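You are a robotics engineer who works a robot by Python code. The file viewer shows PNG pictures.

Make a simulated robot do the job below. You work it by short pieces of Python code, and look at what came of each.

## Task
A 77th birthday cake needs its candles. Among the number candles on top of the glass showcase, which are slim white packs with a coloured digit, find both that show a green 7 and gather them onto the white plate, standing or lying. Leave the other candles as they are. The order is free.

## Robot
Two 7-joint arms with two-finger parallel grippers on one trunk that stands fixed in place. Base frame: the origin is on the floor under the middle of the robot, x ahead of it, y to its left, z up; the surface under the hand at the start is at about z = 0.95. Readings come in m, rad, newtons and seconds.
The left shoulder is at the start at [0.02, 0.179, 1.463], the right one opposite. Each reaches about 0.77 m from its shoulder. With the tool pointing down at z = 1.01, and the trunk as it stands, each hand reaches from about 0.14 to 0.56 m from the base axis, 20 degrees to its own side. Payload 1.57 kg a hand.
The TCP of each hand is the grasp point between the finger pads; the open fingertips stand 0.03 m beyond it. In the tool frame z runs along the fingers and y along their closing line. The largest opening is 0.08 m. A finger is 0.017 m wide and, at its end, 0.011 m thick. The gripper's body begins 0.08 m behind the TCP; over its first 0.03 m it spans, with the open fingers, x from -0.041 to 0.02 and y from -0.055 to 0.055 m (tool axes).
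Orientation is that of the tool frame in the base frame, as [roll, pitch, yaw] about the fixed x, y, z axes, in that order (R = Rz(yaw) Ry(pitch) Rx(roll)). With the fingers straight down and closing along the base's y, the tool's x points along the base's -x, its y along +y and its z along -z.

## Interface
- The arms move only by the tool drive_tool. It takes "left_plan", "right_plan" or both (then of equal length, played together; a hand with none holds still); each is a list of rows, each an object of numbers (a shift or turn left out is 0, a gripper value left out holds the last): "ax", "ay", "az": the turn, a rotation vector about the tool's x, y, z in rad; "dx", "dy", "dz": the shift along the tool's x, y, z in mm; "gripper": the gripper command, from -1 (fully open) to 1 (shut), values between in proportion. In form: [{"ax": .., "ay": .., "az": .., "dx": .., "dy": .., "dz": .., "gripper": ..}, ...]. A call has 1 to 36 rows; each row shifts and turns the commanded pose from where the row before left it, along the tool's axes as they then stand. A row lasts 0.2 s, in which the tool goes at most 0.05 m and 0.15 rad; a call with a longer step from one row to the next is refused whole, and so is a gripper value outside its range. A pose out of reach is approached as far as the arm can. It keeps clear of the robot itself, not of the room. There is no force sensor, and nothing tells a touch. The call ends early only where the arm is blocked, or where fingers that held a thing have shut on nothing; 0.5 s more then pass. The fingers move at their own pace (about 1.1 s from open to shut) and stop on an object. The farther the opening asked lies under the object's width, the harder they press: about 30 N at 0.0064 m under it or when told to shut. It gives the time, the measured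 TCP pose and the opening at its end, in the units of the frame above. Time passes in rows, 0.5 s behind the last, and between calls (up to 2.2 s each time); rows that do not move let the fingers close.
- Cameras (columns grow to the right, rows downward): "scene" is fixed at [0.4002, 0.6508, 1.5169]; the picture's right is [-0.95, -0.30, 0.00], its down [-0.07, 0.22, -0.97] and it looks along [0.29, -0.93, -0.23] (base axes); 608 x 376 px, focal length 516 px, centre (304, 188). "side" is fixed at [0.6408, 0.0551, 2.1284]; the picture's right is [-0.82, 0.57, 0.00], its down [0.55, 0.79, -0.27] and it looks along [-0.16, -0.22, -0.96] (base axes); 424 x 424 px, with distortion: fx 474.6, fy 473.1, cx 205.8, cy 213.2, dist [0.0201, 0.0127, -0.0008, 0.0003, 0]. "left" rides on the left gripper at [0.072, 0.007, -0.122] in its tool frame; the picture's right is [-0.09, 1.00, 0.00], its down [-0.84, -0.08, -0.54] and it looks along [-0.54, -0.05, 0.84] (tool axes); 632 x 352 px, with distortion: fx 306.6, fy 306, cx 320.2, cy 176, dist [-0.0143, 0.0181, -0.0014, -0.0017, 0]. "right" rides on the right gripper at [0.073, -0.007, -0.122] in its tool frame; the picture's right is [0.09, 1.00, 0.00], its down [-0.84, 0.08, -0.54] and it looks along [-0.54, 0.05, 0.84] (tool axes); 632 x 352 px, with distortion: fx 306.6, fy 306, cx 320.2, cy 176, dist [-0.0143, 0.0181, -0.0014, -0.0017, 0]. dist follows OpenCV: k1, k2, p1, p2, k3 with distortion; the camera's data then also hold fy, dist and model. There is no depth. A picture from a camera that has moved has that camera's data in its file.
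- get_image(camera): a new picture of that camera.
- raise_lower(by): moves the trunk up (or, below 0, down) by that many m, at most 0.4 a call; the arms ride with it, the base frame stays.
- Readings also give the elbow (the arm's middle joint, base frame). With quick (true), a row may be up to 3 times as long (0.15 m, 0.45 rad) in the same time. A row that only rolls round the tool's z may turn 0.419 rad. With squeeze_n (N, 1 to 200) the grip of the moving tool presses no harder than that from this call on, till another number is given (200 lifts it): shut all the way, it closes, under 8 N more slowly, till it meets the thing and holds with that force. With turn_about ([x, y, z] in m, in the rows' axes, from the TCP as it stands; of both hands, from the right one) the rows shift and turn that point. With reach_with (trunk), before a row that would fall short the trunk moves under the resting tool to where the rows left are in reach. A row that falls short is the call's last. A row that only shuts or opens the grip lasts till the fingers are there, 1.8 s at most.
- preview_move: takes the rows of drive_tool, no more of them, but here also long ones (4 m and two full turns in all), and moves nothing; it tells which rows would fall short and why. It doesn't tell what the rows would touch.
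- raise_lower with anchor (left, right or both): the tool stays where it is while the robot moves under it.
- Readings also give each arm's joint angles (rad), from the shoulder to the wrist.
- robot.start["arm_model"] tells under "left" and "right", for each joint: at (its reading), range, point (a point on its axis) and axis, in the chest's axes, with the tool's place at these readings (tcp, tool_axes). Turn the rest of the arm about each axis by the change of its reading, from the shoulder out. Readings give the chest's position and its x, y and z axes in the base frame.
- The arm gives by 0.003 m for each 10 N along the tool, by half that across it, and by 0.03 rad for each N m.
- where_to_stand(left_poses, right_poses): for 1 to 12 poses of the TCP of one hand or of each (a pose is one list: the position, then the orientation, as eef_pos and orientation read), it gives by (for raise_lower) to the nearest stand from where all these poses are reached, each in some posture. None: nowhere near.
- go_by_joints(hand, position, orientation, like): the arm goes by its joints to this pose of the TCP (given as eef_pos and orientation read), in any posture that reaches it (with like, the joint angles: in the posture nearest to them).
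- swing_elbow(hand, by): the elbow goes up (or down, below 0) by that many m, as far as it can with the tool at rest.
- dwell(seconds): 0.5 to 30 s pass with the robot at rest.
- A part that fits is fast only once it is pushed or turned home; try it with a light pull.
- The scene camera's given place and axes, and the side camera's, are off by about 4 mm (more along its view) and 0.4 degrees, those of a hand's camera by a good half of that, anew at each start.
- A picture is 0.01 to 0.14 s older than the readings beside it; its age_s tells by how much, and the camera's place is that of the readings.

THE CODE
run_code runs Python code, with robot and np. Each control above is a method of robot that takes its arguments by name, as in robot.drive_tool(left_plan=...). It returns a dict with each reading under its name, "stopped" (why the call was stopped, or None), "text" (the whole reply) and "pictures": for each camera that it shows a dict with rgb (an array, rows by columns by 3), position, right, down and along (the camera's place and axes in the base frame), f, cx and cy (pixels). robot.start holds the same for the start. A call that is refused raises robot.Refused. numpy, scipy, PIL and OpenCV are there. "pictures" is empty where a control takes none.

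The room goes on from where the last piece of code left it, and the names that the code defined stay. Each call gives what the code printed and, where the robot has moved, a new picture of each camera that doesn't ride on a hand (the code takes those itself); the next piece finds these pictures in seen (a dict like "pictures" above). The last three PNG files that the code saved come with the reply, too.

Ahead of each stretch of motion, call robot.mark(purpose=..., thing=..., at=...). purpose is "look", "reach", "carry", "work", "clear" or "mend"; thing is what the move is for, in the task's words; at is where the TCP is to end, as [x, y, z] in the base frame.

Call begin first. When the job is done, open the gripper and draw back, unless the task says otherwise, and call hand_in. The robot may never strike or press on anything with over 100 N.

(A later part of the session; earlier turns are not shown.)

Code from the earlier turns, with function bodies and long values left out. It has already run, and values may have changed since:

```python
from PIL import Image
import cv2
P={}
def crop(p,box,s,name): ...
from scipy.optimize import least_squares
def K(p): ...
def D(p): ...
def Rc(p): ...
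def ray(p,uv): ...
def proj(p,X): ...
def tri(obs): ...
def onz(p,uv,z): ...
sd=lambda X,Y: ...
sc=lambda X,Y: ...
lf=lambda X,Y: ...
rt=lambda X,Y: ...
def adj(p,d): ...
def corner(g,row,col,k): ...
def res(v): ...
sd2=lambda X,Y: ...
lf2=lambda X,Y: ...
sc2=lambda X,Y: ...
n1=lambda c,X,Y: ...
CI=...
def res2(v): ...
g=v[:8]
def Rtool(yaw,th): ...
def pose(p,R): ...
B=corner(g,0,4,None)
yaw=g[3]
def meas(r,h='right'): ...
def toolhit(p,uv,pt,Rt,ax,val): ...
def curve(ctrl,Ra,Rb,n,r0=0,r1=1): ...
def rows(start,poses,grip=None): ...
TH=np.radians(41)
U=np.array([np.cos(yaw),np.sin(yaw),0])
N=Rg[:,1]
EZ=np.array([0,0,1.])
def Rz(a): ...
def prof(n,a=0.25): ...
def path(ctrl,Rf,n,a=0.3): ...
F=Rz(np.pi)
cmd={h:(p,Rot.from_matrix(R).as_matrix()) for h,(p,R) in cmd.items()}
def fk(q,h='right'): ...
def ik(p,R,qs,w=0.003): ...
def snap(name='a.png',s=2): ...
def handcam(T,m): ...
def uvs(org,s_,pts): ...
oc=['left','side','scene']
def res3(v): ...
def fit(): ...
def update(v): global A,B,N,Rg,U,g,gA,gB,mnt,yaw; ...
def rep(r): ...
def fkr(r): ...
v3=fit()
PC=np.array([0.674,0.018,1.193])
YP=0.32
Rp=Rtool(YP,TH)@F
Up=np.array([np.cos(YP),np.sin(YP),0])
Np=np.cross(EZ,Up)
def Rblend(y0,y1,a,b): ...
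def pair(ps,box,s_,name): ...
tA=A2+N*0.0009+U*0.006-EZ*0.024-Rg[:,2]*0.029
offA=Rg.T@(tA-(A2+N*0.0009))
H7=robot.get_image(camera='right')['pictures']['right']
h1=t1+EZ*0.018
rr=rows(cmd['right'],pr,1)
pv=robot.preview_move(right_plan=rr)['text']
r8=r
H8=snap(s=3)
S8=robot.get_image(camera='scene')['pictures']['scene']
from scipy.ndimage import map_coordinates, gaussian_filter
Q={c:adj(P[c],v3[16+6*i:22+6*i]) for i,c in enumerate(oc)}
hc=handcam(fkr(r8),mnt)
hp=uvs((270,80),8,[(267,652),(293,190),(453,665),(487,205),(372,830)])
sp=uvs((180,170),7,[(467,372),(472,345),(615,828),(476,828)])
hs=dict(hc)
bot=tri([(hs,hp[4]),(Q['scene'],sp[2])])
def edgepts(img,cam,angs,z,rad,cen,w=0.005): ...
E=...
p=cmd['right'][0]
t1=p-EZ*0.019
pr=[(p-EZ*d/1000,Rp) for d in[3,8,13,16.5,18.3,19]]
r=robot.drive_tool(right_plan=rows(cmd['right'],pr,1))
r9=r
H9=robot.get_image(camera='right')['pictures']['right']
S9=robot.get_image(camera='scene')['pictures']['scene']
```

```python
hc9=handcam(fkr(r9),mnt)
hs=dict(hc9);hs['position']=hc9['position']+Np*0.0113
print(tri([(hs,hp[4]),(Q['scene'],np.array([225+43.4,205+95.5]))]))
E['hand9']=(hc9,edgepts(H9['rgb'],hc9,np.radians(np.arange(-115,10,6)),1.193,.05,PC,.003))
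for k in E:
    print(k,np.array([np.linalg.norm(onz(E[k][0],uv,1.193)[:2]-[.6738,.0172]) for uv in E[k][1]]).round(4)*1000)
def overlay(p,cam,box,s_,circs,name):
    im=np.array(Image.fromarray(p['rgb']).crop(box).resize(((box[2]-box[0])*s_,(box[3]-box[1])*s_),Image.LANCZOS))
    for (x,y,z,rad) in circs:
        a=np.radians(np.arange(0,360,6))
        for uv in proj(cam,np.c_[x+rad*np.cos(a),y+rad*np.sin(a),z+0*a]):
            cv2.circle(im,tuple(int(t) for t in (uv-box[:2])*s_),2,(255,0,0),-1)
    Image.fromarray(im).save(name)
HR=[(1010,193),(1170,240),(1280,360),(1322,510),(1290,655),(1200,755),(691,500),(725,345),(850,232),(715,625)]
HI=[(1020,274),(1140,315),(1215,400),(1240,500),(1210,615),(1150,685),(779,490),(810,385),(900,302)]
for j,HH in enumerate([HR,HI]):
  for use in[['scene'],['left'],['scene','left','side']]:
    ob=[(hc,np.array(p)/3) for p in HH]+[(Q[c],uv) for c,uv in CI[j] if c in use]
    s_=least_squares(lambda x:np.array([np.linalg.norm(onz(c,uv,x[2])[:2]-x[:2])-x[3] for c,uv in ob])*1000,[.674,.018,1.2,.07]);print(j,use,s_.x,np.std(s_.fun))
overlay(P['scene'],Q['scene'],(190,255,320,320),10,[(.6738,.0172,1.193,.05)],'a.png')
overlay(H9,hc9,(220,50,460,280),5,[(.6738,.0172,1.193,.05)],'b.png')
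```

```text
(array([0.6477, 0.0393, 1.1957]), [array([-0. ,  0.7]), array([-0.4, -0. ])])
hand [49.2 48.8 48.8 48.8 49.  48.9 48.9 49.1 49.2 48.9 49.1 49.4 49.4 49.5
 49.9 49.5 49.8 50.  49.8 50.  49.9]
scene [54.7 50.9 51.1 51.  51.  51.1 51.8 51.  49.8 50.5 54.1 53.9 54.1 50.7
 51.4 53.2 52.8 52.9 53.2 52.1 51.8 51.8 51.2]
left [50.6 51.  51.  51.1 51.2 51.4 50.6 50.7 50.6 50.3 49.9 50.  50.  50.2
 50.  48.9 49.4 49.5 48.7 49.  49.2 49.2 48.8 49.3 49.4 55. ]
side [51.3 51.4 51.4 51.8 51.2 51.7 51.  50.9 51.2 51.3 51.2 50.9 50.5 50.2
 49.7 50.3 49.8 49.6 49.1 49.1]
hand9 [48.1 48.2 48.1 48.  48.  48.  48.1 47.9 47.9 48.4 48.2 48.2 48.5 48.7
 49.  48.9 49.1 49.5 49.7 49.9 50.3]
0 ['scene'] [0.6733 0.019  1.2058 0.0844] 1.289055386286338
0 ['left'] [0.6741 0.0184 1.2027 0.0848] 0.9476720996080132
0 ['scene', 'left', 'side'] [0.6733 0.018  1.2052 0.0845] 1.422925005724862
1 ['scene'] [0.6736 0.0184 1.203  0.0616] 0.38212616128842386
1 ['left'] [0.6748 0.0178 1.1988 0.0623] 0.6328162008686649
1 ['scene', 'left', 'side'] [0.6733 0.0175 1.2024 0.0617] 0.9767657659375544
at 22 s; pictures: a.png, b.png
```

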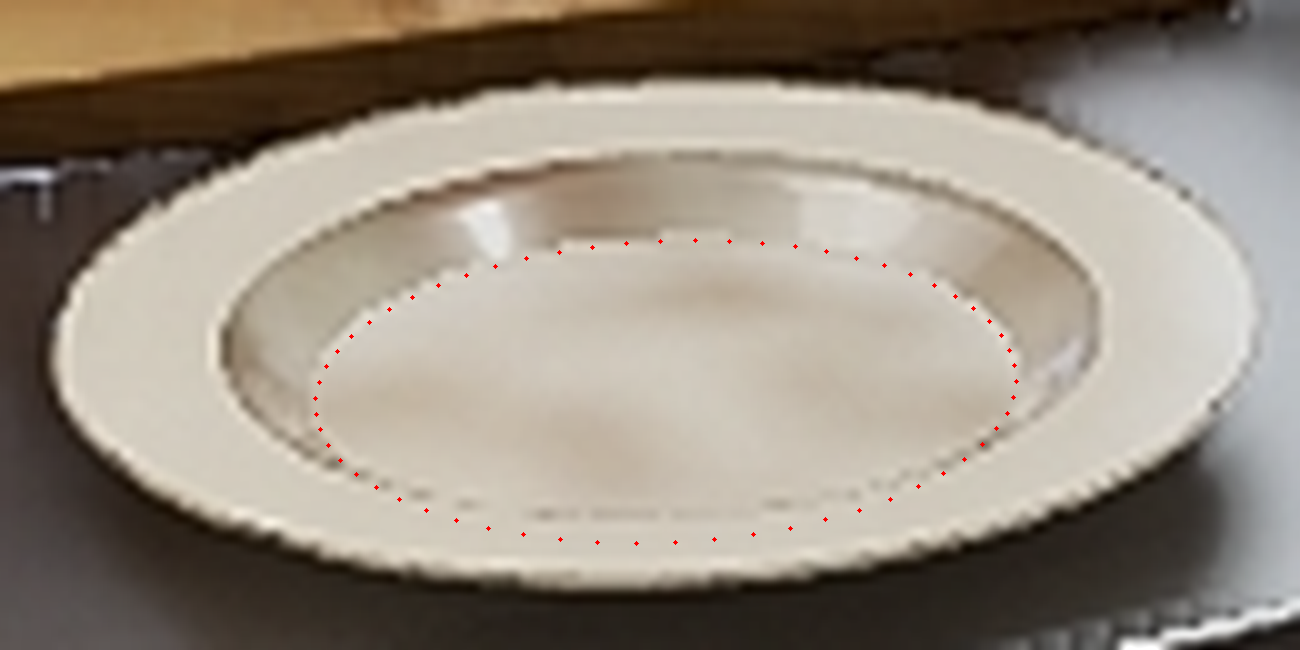

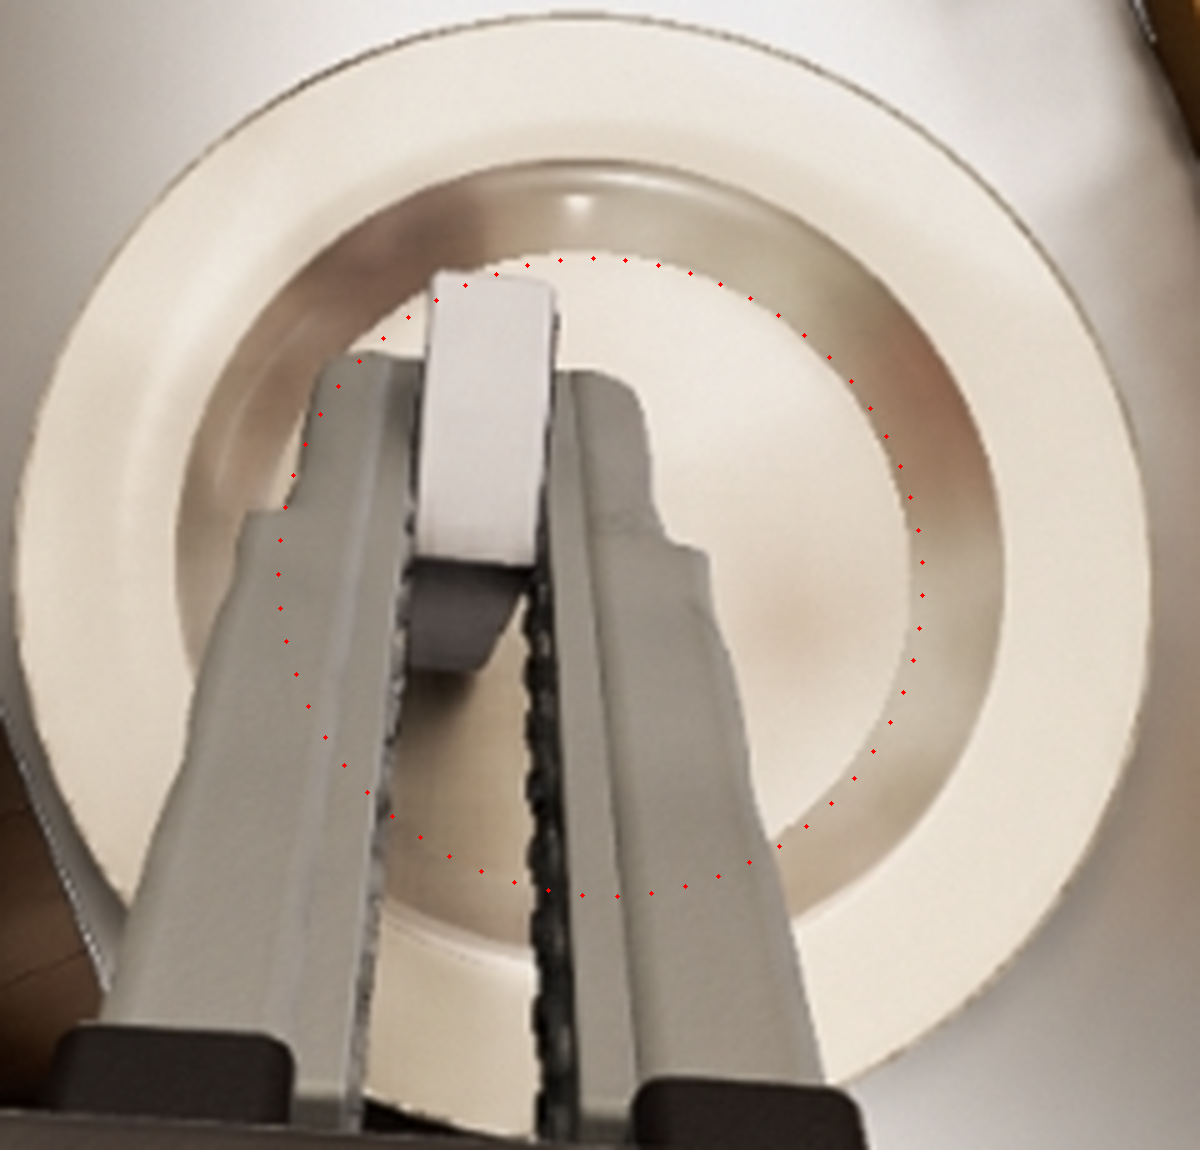

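```python
p=cmd['right'][0];t1=p-EZ*0.0013
back=t1-Rp[:,2]*0.055
robot.mark(purpose='clear',thing='first green 7 candle on the white plate',at=[float(x) for x in back])
pr=[(t1,Rp)]*4+path([t1,back],Rp,6)
r=robot.drive_tool(right_plan=rows(cmd['right'],pr,[1,1,0.64,0.48]+[0.48]*6));cmd['right']=pr[-1]
rep(r);r10=r;H10=snap();S10=robot.get_image(camera='scene')['pictures']['scene']
pair([S9,S10],(225,205,295,315),10,'b.png')
```

```text
stopped None t 24.6 w 0.0206 q [1.265, 0.161, -0.956, 1.239, -2.438, 1.342, 0.527] chest [0.0003, -0.0005, 1.4635] elbow [0.2999, -0.2026, 1.3912]
cmd [0.6148 0.0215 1.3251] meas-cmd [-0.7682 -0.2477 -0.5956] [ 0.0047 -0.0031  0.002 ] fk-cmd [-0.7614 -0.794  -1.1325] [ 0.0064 -0.0007  0.0017]
at 25 s; pictures: scene, side, a.png, b.png
```

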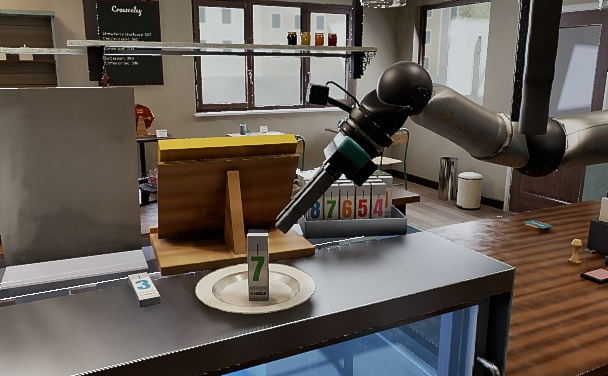

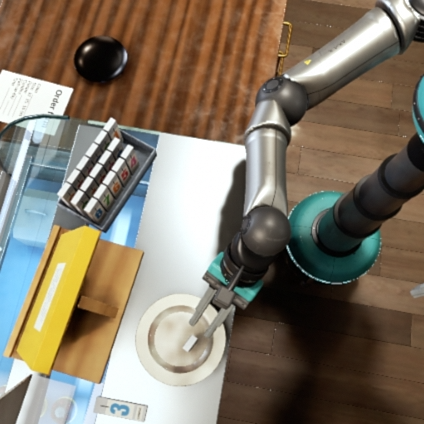

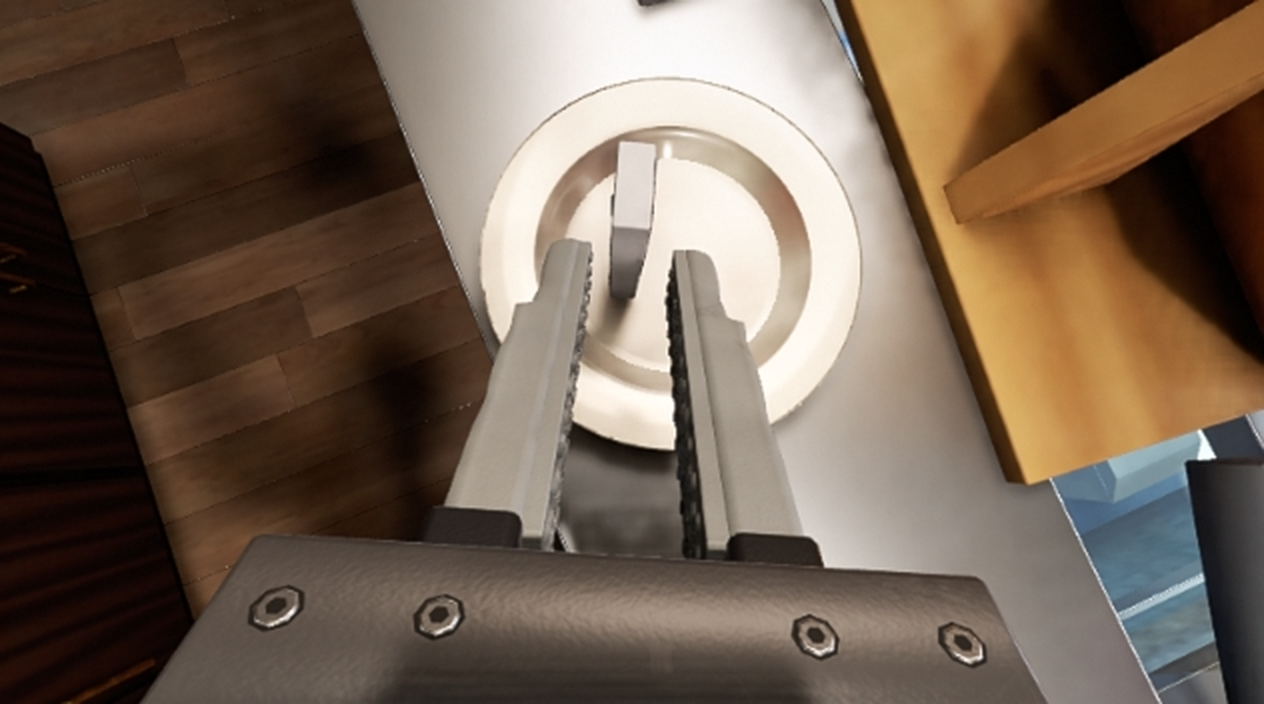

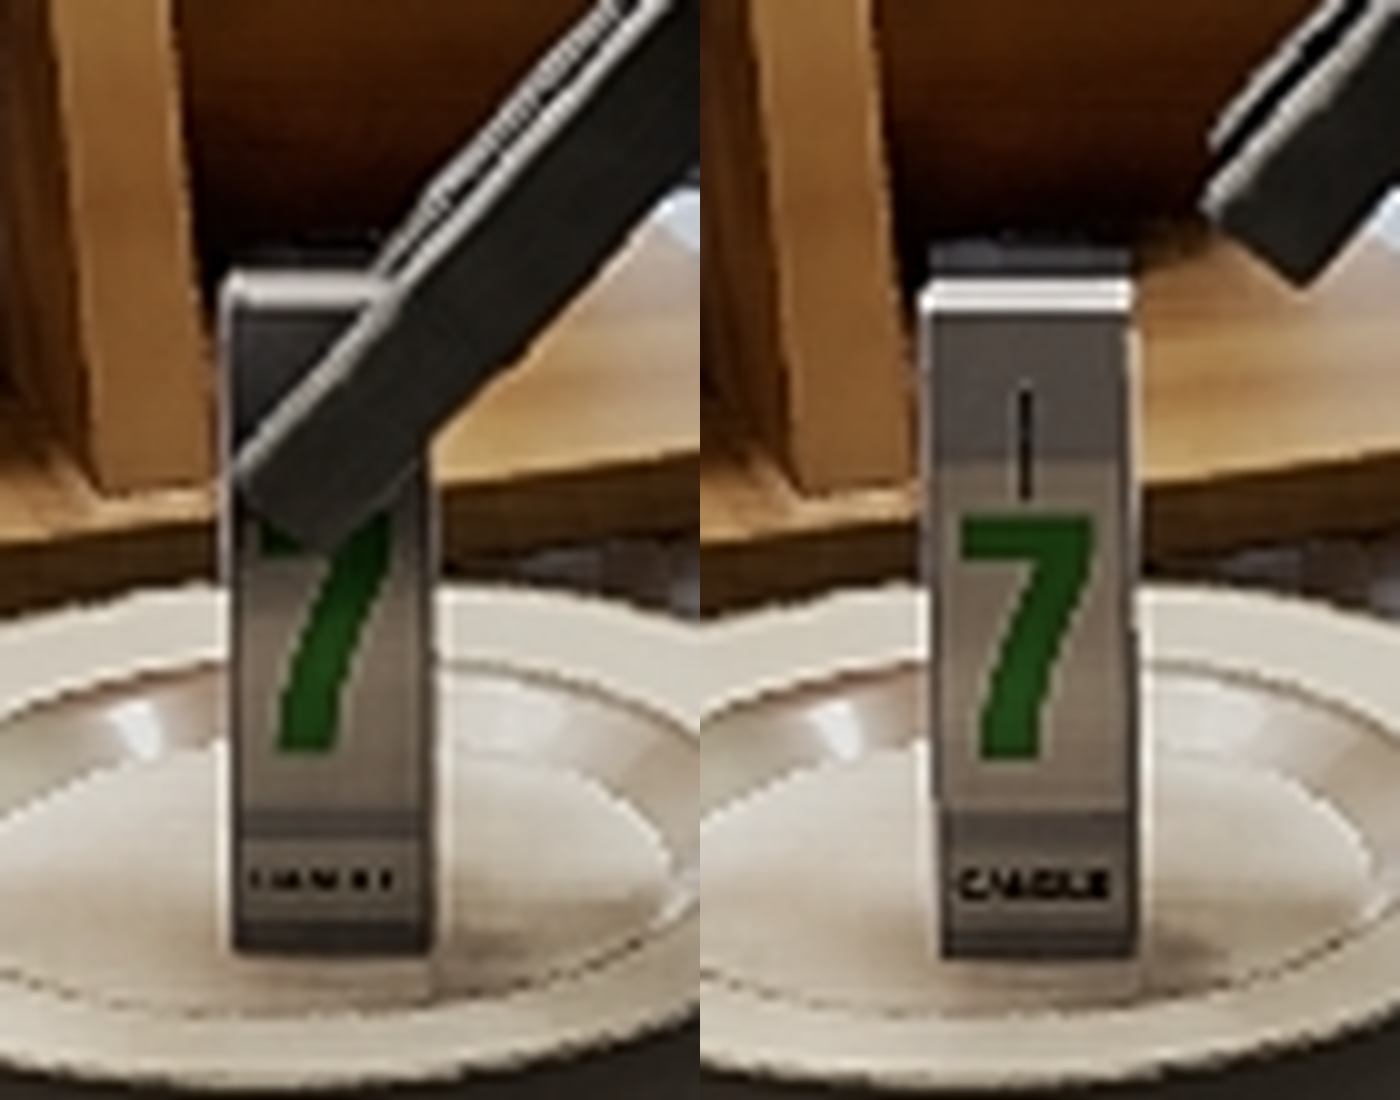

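```python
TH1=TH;TH=np.radians(32);Rb=Rtool(yaw,TH)@F;Rq=Rtool(YP,TH)@F
gB=B+U*.0073-EZ*.0195-Rb[:,2]*.029;preB=gB-Rb[:,2]*0.043
p=cmd['right'][0]
def Rf(s_):
    q=np.clip(s_/0.9,0,1);return Rtool(YP+(yaw-YP)*q,TH1+(TH-TH1)*q)@F
pr=path([p,np.array([.585,-.04,1.35]),preB-Rb[:,2]*0.05+N*0.03,preB],Rf,15,0.35)
rr=rows(cmd['right'],pr,0.48);pv=robot.preview_move(right_plan=rr)['text'];print(pv)
assert 'every row' in pv
robot.mark(purpose='reach',thing='green 7 candle in the front row',at=[float(x) for x in gB])
r=robot.drive_tool(right_plan=rr);cmd['right']=pr[-1]
rep(r);r11=r;H11=snap();crop(H11,(240,50,400,200),7,'b.png')
c=handcam(fkr(r),mnt)
for rc in[(0,4),(0,5),(0,3),(1,4)]:
    print(rc,((proj(c,np.array([corner(g,*rc,k) for k in range(4)]))-[240,50])*7).round().tolist())
```

```text
every row is in reach
stopped None t 28.1 w 0.0206 q [1.304, 0.665, -0.737, 0.96, -1.981, 1.424, -0.325] chest [0.0003, -0.0005, 1.4628] elbow [0.2573, -0.3419, 1.418]
cmd [ 0.6168 -0.2989  1.3279] meas-cmd [-0.8222  1.0469 -0.6141] [ 0.0002 -0.0037 -0.0049] fk-cmd [-1.1039 -0.024   0.7687] [-0.0012 -0.0044 -0.0035]
(0, 4) [[458.0, 594.0], [481.0, 271.0], [589.0, 604.0], [613.0, 283.0]]
(0, 5) [[484.0, 233.0], [507.0, -90.0], [615.0, 245.0], [639.0, -77.0]]
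(0, 3) [[431.0, 953.0], [455.0, 632.0], [563.0, 962.0], [586.0, 642.0]]
(1, 4) [[803.0, 621.0], [827.0, 302.0], [932.0, 632.0], [956.0, 314.0]]
at 28 s; pictures: scene, side, a.png, b.png
```

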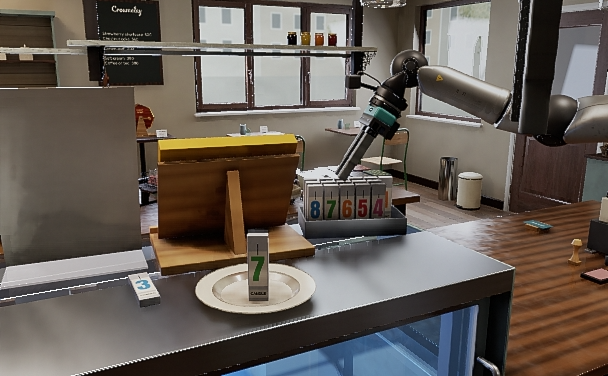

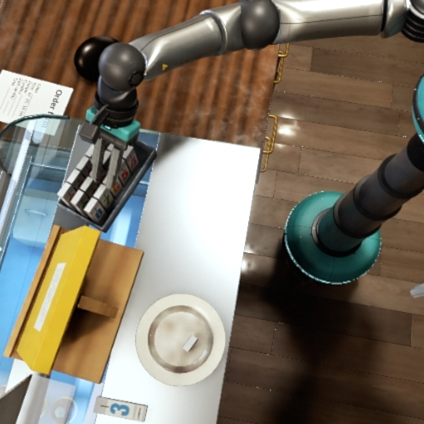

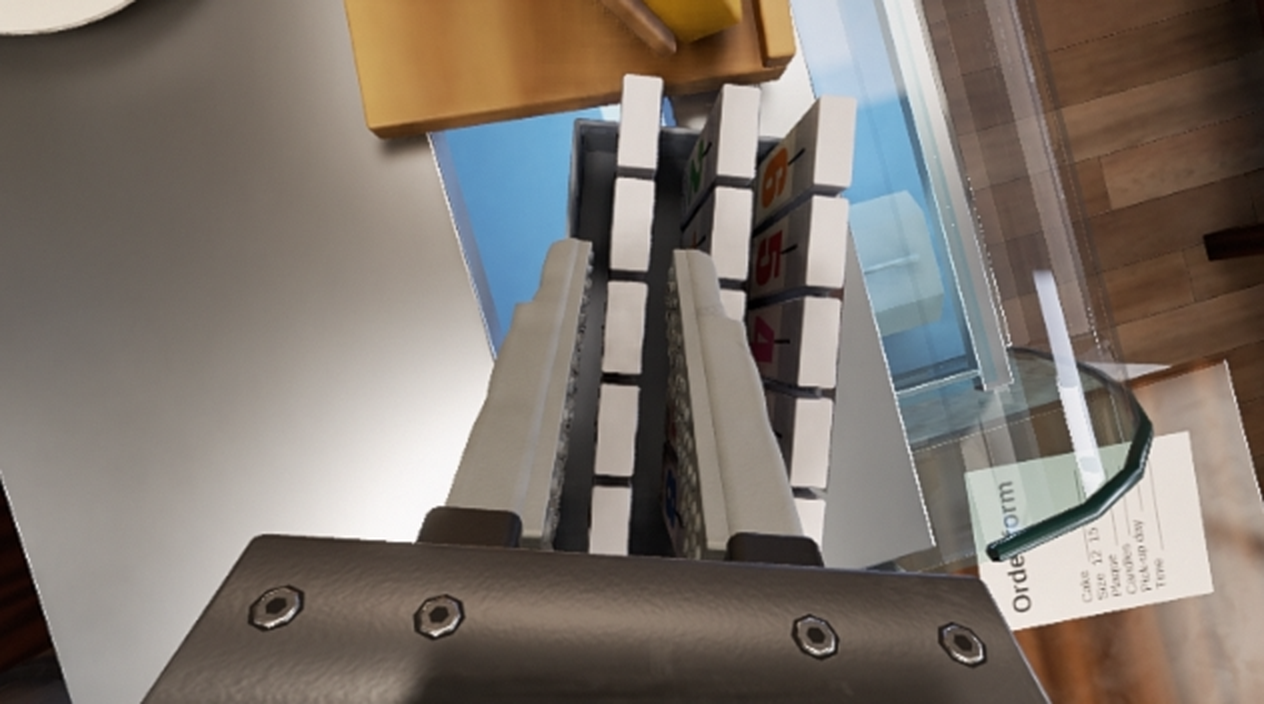

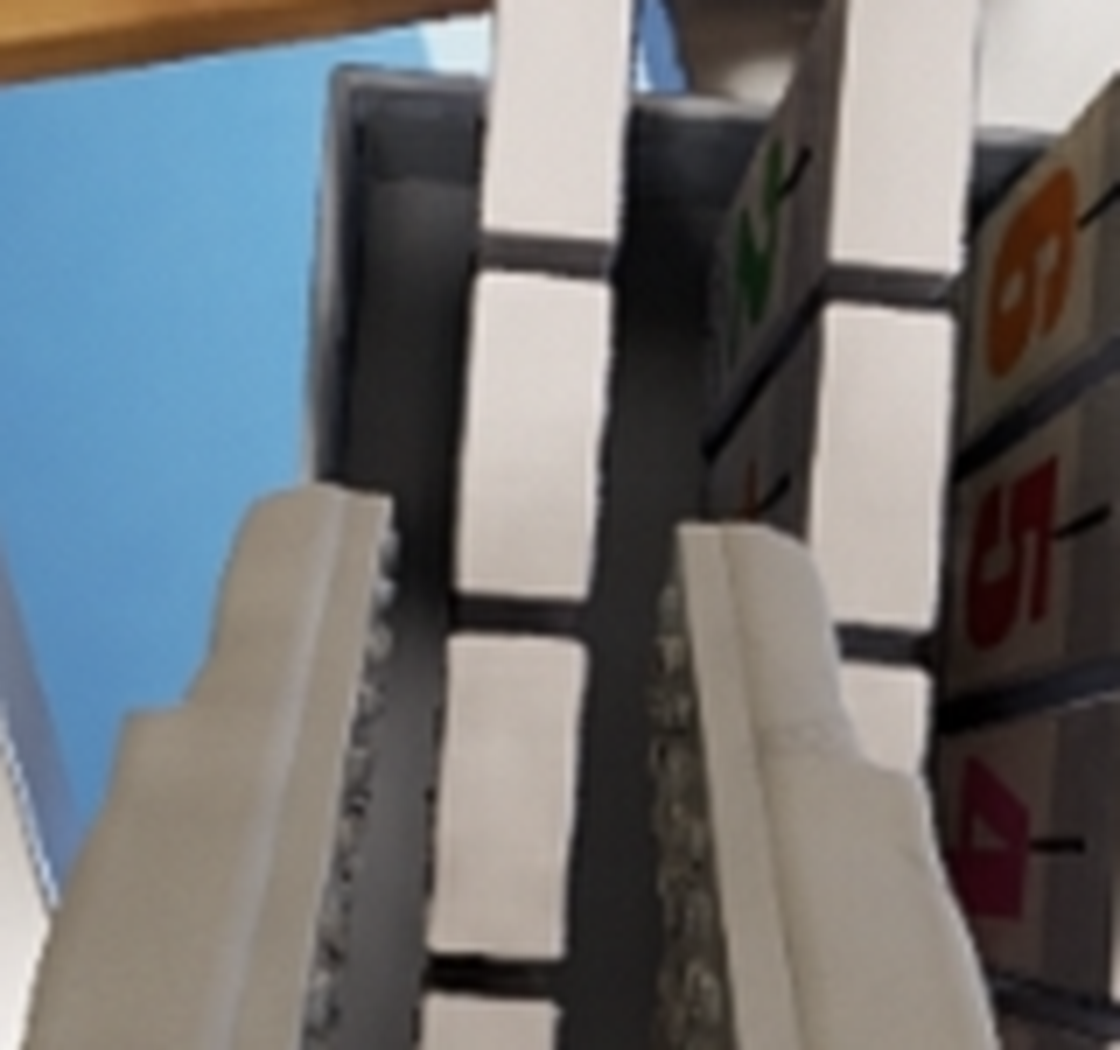

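```python
c=handcam(fkr(r11),mnt)
pts=np.array([onz(c,uv,g[2]) for uv in uvs((240,50),7,[(454,591),(477,269),(587,601),(611,281)])]);B2=pts.mean(0)
print((B2-B)@U,(B2-B)@N)
tB=gB+(B2-B)-N*0.0004
robot.mark(purpose='reach',thing='green 7 candle in the front row',at=[float(x) for x in tB])
pr=path([cmd['right'][0],tB],Rb,7,0.4)
r=robot.drive_tool(right_plan=rows(cmd['right'],pr,0.48));cmd['right']=pr[-1]
rep(r);r12=r;H12=snap();crop(H12,(240,50,400,200),7,'b.png')
c=handcam(fkr(r),mnt)
for rc in[(0,4),(0,5),(0,3),(1,4)]:
    print(rc,((proj(c,np.array([corner(g,*rc,k) for k in range(4)]))-[240,50])*7).round().tolist())
def foot(T,Bc):
    p,R=T;up=p+R@[.0085,0,.03]-Bc;lo=p+R@[-.0085,0,.03]-Bc;x=lo-R[:,2]*lo[2]/R[2,2]
    print('upper corner u,z',up@U*1e3,up[2]*1e3,'lower corner',lo@U*1e3,lo[2]*1e3,'crossing u',x@U*1e3,'n',x@N*1e3)
foot(fkr(r),B2)
S12=robot.get_image(camera='scene')['pictures']['scene'];crop(S12,(295,150,375,230),12,'c.png')
```

```text
0.00018983850589887244 0.0002552051472520172
stopped None t 29.8 w 0.0206 q [1.306, 0.569, -0.763, 0.775, -1.998, 1.323, -0.412] chest [0.0004, -0.0004, 1.4628] elbow [0.2697, -0.3184, 1.4172]
cmd [ 0.6377 -0.2894  1.2914] meas-cmd [-0.8097  0.3737 -0.548 ] [-0.0006  0.0025 -0.0007] fk-cmd [-0.341   0.51    0.3258] [-0.0002  0.0002  0.0013]
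(0, 4) [[436.0, 877.0], [467.0, 474.0], [600.0, 889.0], [631.0, 489.0]]
(0, 5) [[471.0, 426.0], [502.0, 22.0], [635.0, 441.0], [666.0, 38.0]]
(0, 3) [[401.0, 1323.0], [432.0, 924.0], [564.0, 1334.0], [596.0, 937.0]]
(1, 4) [[866.0, 910.0], [898.0, 512.0], [1026.0, 922.0], [1058.0, 527.0]]
upper corner u,z 14.938729337062018 -15.524415479221565 lower corner 0.5193847516112147 -24.5289763796952 crossing u -14.798394771943574 n 0.19705890841515702
at 30 s; pictures: scene, side, a.png, b.png, c.png
```

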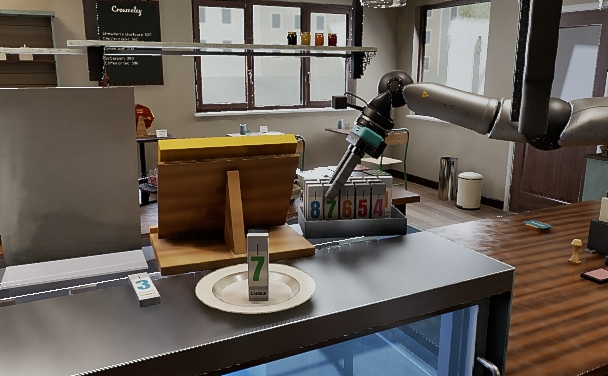

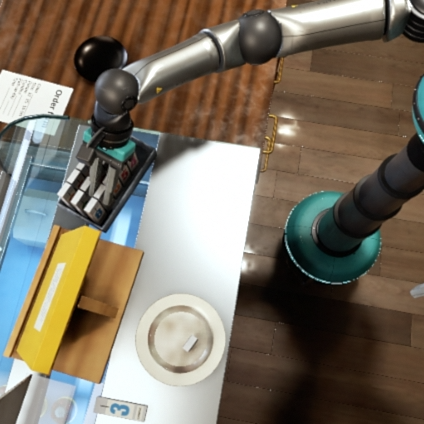

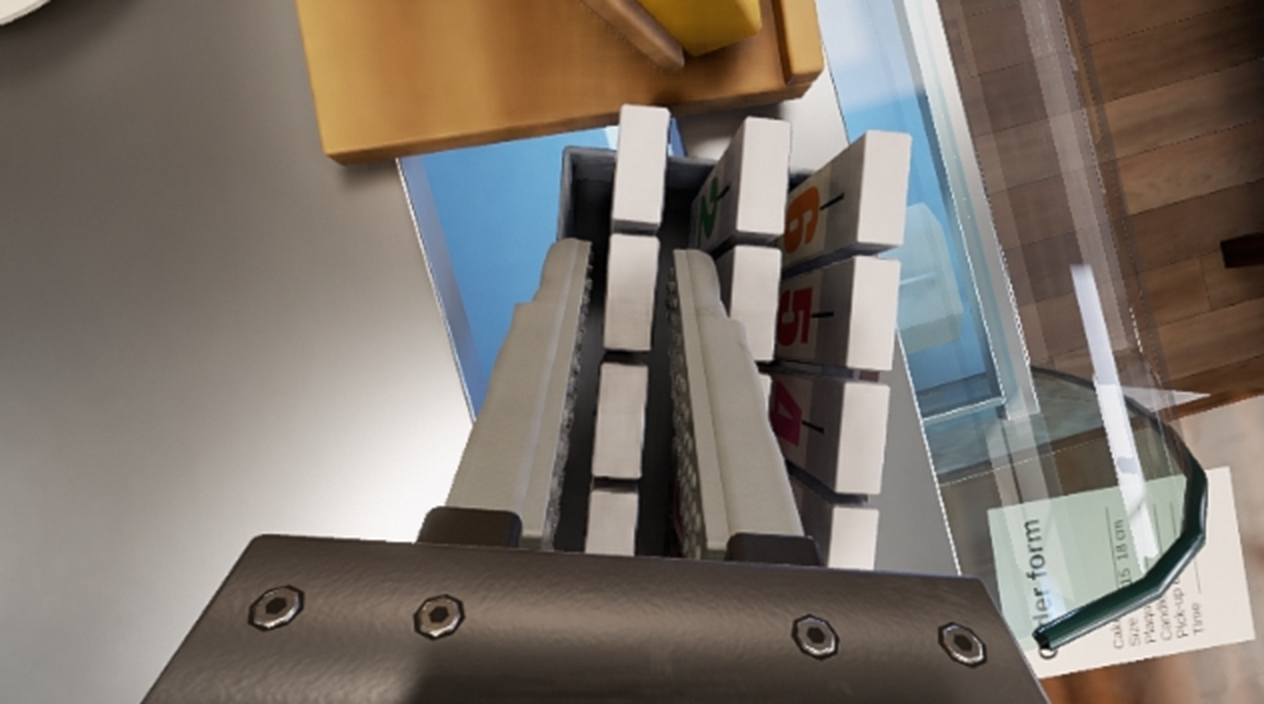

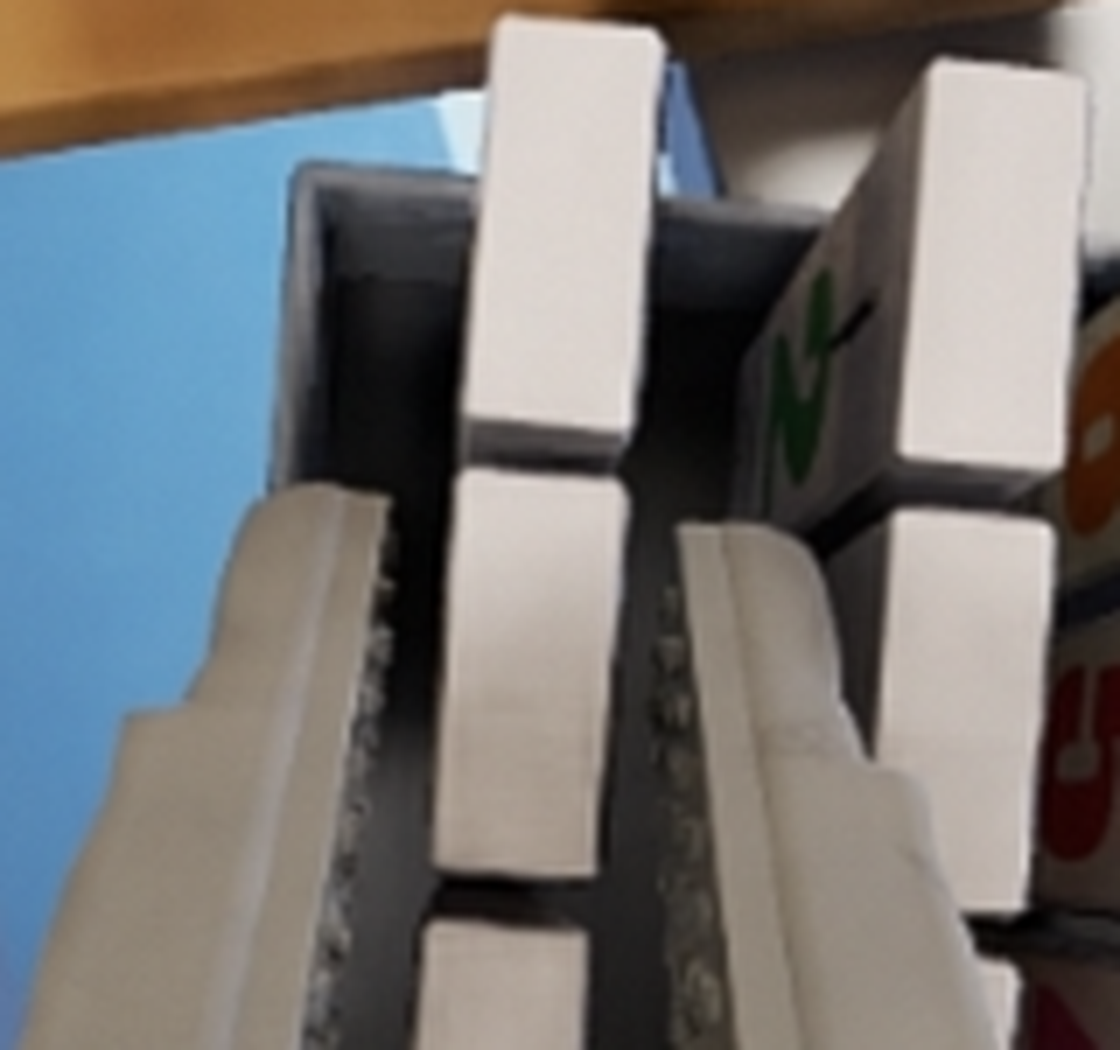

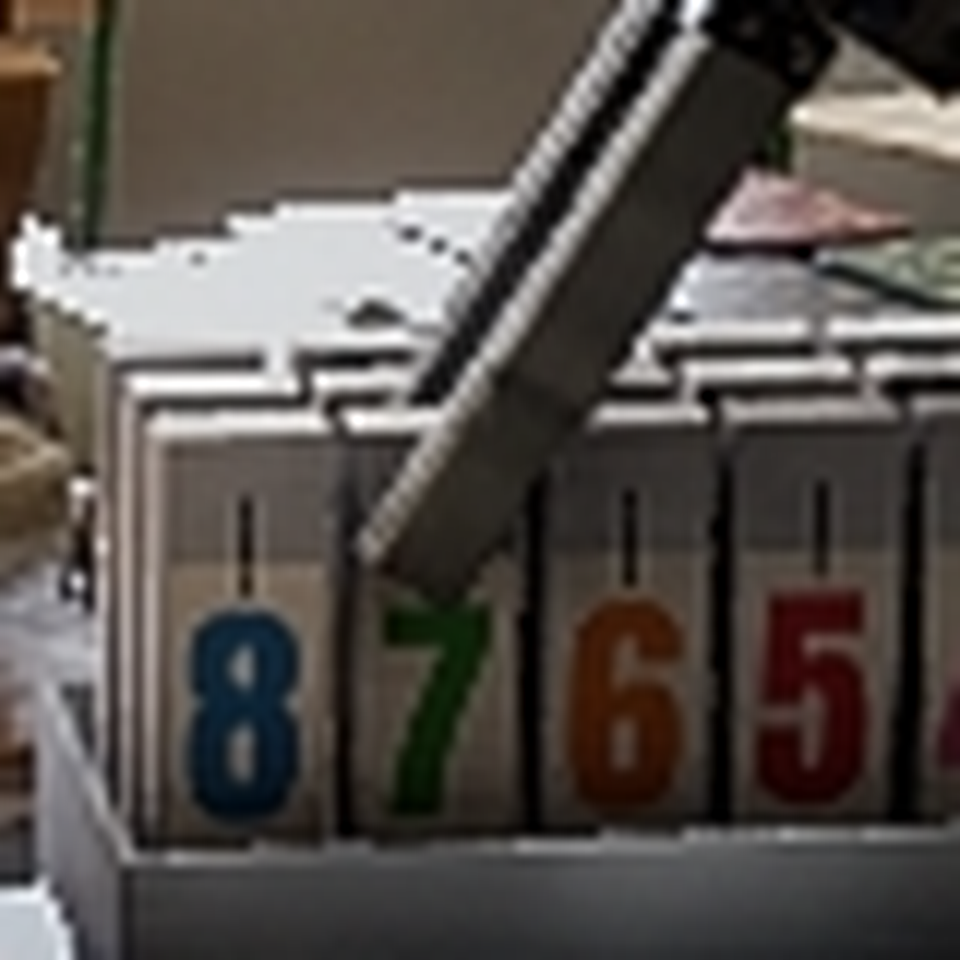

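```python
offB=Rb.T@(tB-B2)
PC=np.array([0.6735,0.0185,1.193])
t2=PC-Up*0.008-Np*0.021+Rq@offB;t2[2]=tB[2]-0.0008
robot.mark(purpose='carry',thing='second green 7 candle to the white plate',at=[float(x) for x in t2])
pr=[(tB,Rb)]*4+[(tB+EZ*d,Rb) for d in(.0012,.0038,.005)]
r=robot.drive_tool(right_plan=rows(cmd['right'],pr,1));cmd['right']=pr[-1]
rep(r);r13=r;H13=robot.get_image(camera='right')['pictures']['right']
S13=robot.get_image(camera='scene')['pictures']['scene']
pair([H12,H13],(265,45,385,245),6,'a.png');pair([S12,S13],(300,160,365,230),12,'b.png')
```

```text
stopped None t 31.7 w 0.0111 q [1.316, 0.569, -0.764, 0.771, -1.998, 1.332, -0.412] chest [0.0003, -0.0005, 1.4628] elbow [0.2742, -0.3178, 1.4191]
cmd [ 0.6377 -0.2894  1.2964] meas-cmd [-0.1097 -0.3263 -1.548 ] [-0.0006  0.0025 -0.0007] fk-cmd [-0.5757 -0.4534 -0.5243] [-0.001   0.0019  0.0003]
at 32 s; pictures: scene, side, a.png, b.png
```

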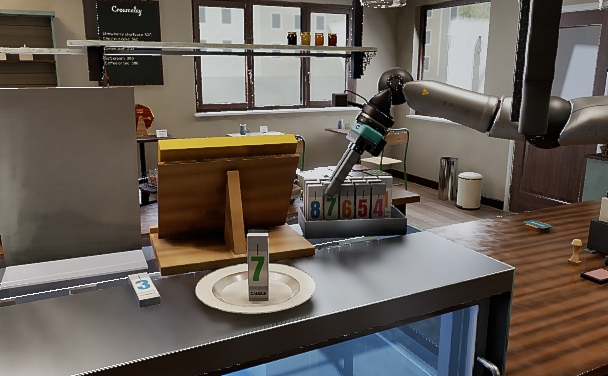

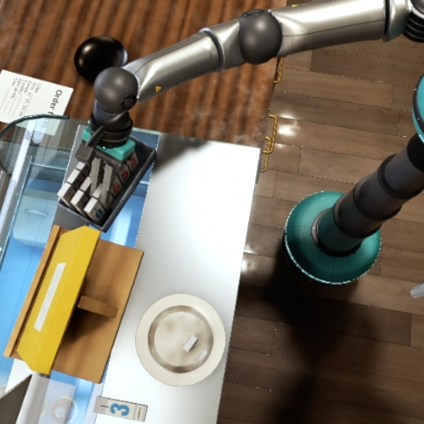

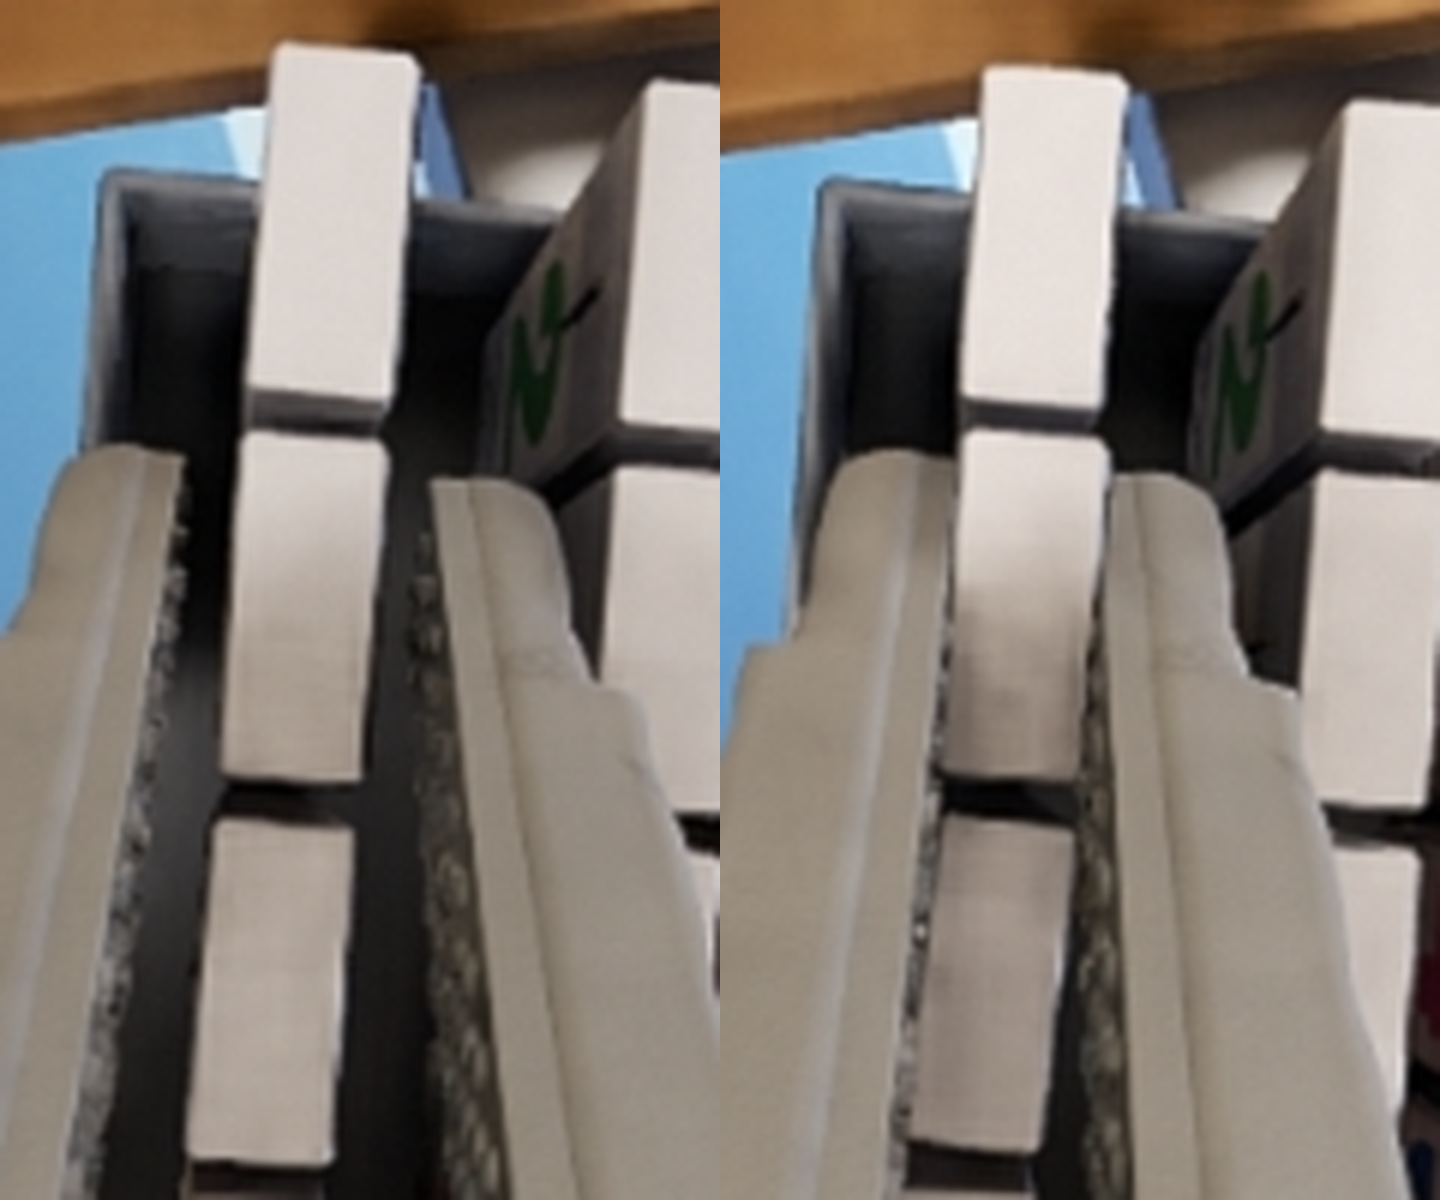

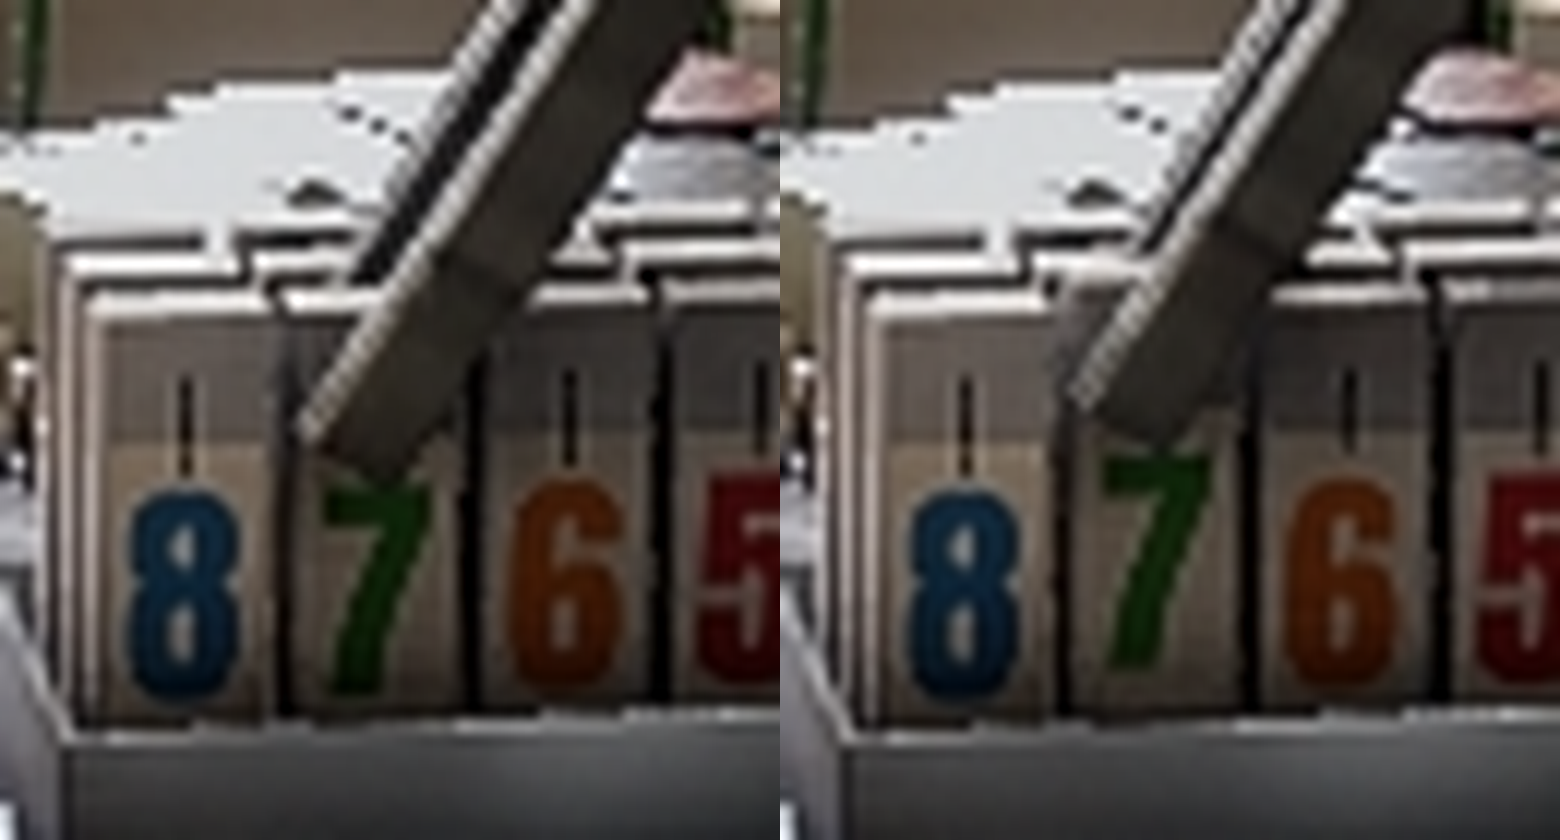

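```python
p=cmd['right'][0];h2=t2+EZ*0.008
ctrl=[p,tB+EZ*0.03,tB+EZ*0.055,tB+EZ*0.066+N*0.03,tB+EZ*0.066+N*0.08-U*0.008,tB+EZ*0.06+N*0.17+U*0.015,h2+EZ*0.035-Up*0.012-Np*0.006,h2+EZ*0.012,h2]
# slow out of the row, then a flowing carry
dense=path(ctrl,Rblend(yaw,YP,0.3,0.9),1000,1e-3)
vel=np.r_[np.linspace(.12,.5,4),.5,.5,.5,.5,np.linspace(.6,1,4),np.ones(4),np.linspace(.95,.08,9)]
pr=[dense[int(round(s_*1000))-1] for s_ in np.cumsum(vel)/vel.sum()]
print(np.array([[(q-tB)@U,(q-tB)@N,(q-tB)[2]] for q,R in pr]).round(4)*1000)
rr=rows(cmd['right'],pr,1);pv=robot.preview_move(right_plan=rr)['text'];print(pv)
assert 'every row' in pv
robot.mark(purpose='carry',thing='second green 7 candle to the white plate',at=[float(x) for x in t2])
r=robot.drive_tool(right_plan=rr);cmd['right']=pr[-1]
rep(r);r14=r;H14=snap(s=2);S14=robot.get_image(camera='scene')['pictures']['scene'];crop(S14,(180,160,420,330),5,'b.png')
pair([H13,H14],(270,90,370,210),8,'c.png')
```

```text
[[  0.    0.    8. ]
 [ -0.    0.   14.1]
 [ -0.    0.1  23.5]
 [ -0.    0.8  36. ]
 [  0.    3.7  48.1]
 [ -0.1  12.   57.6]
 [ -0.5  23.5  62.3]
 [ -1.6  35.7  64.5]
 [ -3.1  50.7  65.5]
 [ -3.9  68.9  65.6]
 [ -2.4  90.7  64.8]
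 [  2.7 115.1  63.4]
 [ 11.8 138.6  61.4]
 [ 24.9 159.7  59. ]
 [ 41.5 178.   56.2]
 [ 60.7 194.2  52.9]
 [ 79.8 207.8  49.1]
 [ 97.  218.8  45.1]
 [112.5 227.9  40.4]
 [125.1 235.   34.9]
 [134.7 240.1  28.1]
 [140.8 243.1  20.5]
 [143.4 244.3  13.6]
 [144.  244.5   8.7]
 [144.  244.6   7.2]]
every row is in reach
stopped None t 37.0 w 0.0111 q [1.45, -0.054, -0.951, 0.508, -2.272, 1.201, 0.155] chest [0.0003, -0.0005, 1.4635] elbow [0.3103, -0.139, 1.4418]
cmd [ 0.665  -0.0069  1.2986] meas-cmd [-0.4797 -0.432  -2.048 ] [-0.0045  0.0012 -0.0034] fk-cmd [-0.9723  0.0459 -0.7733] [-0.0051  0.0015 -0.0011]
at 37 s; pictures: scene, side, a.png, b.png, c.png
```

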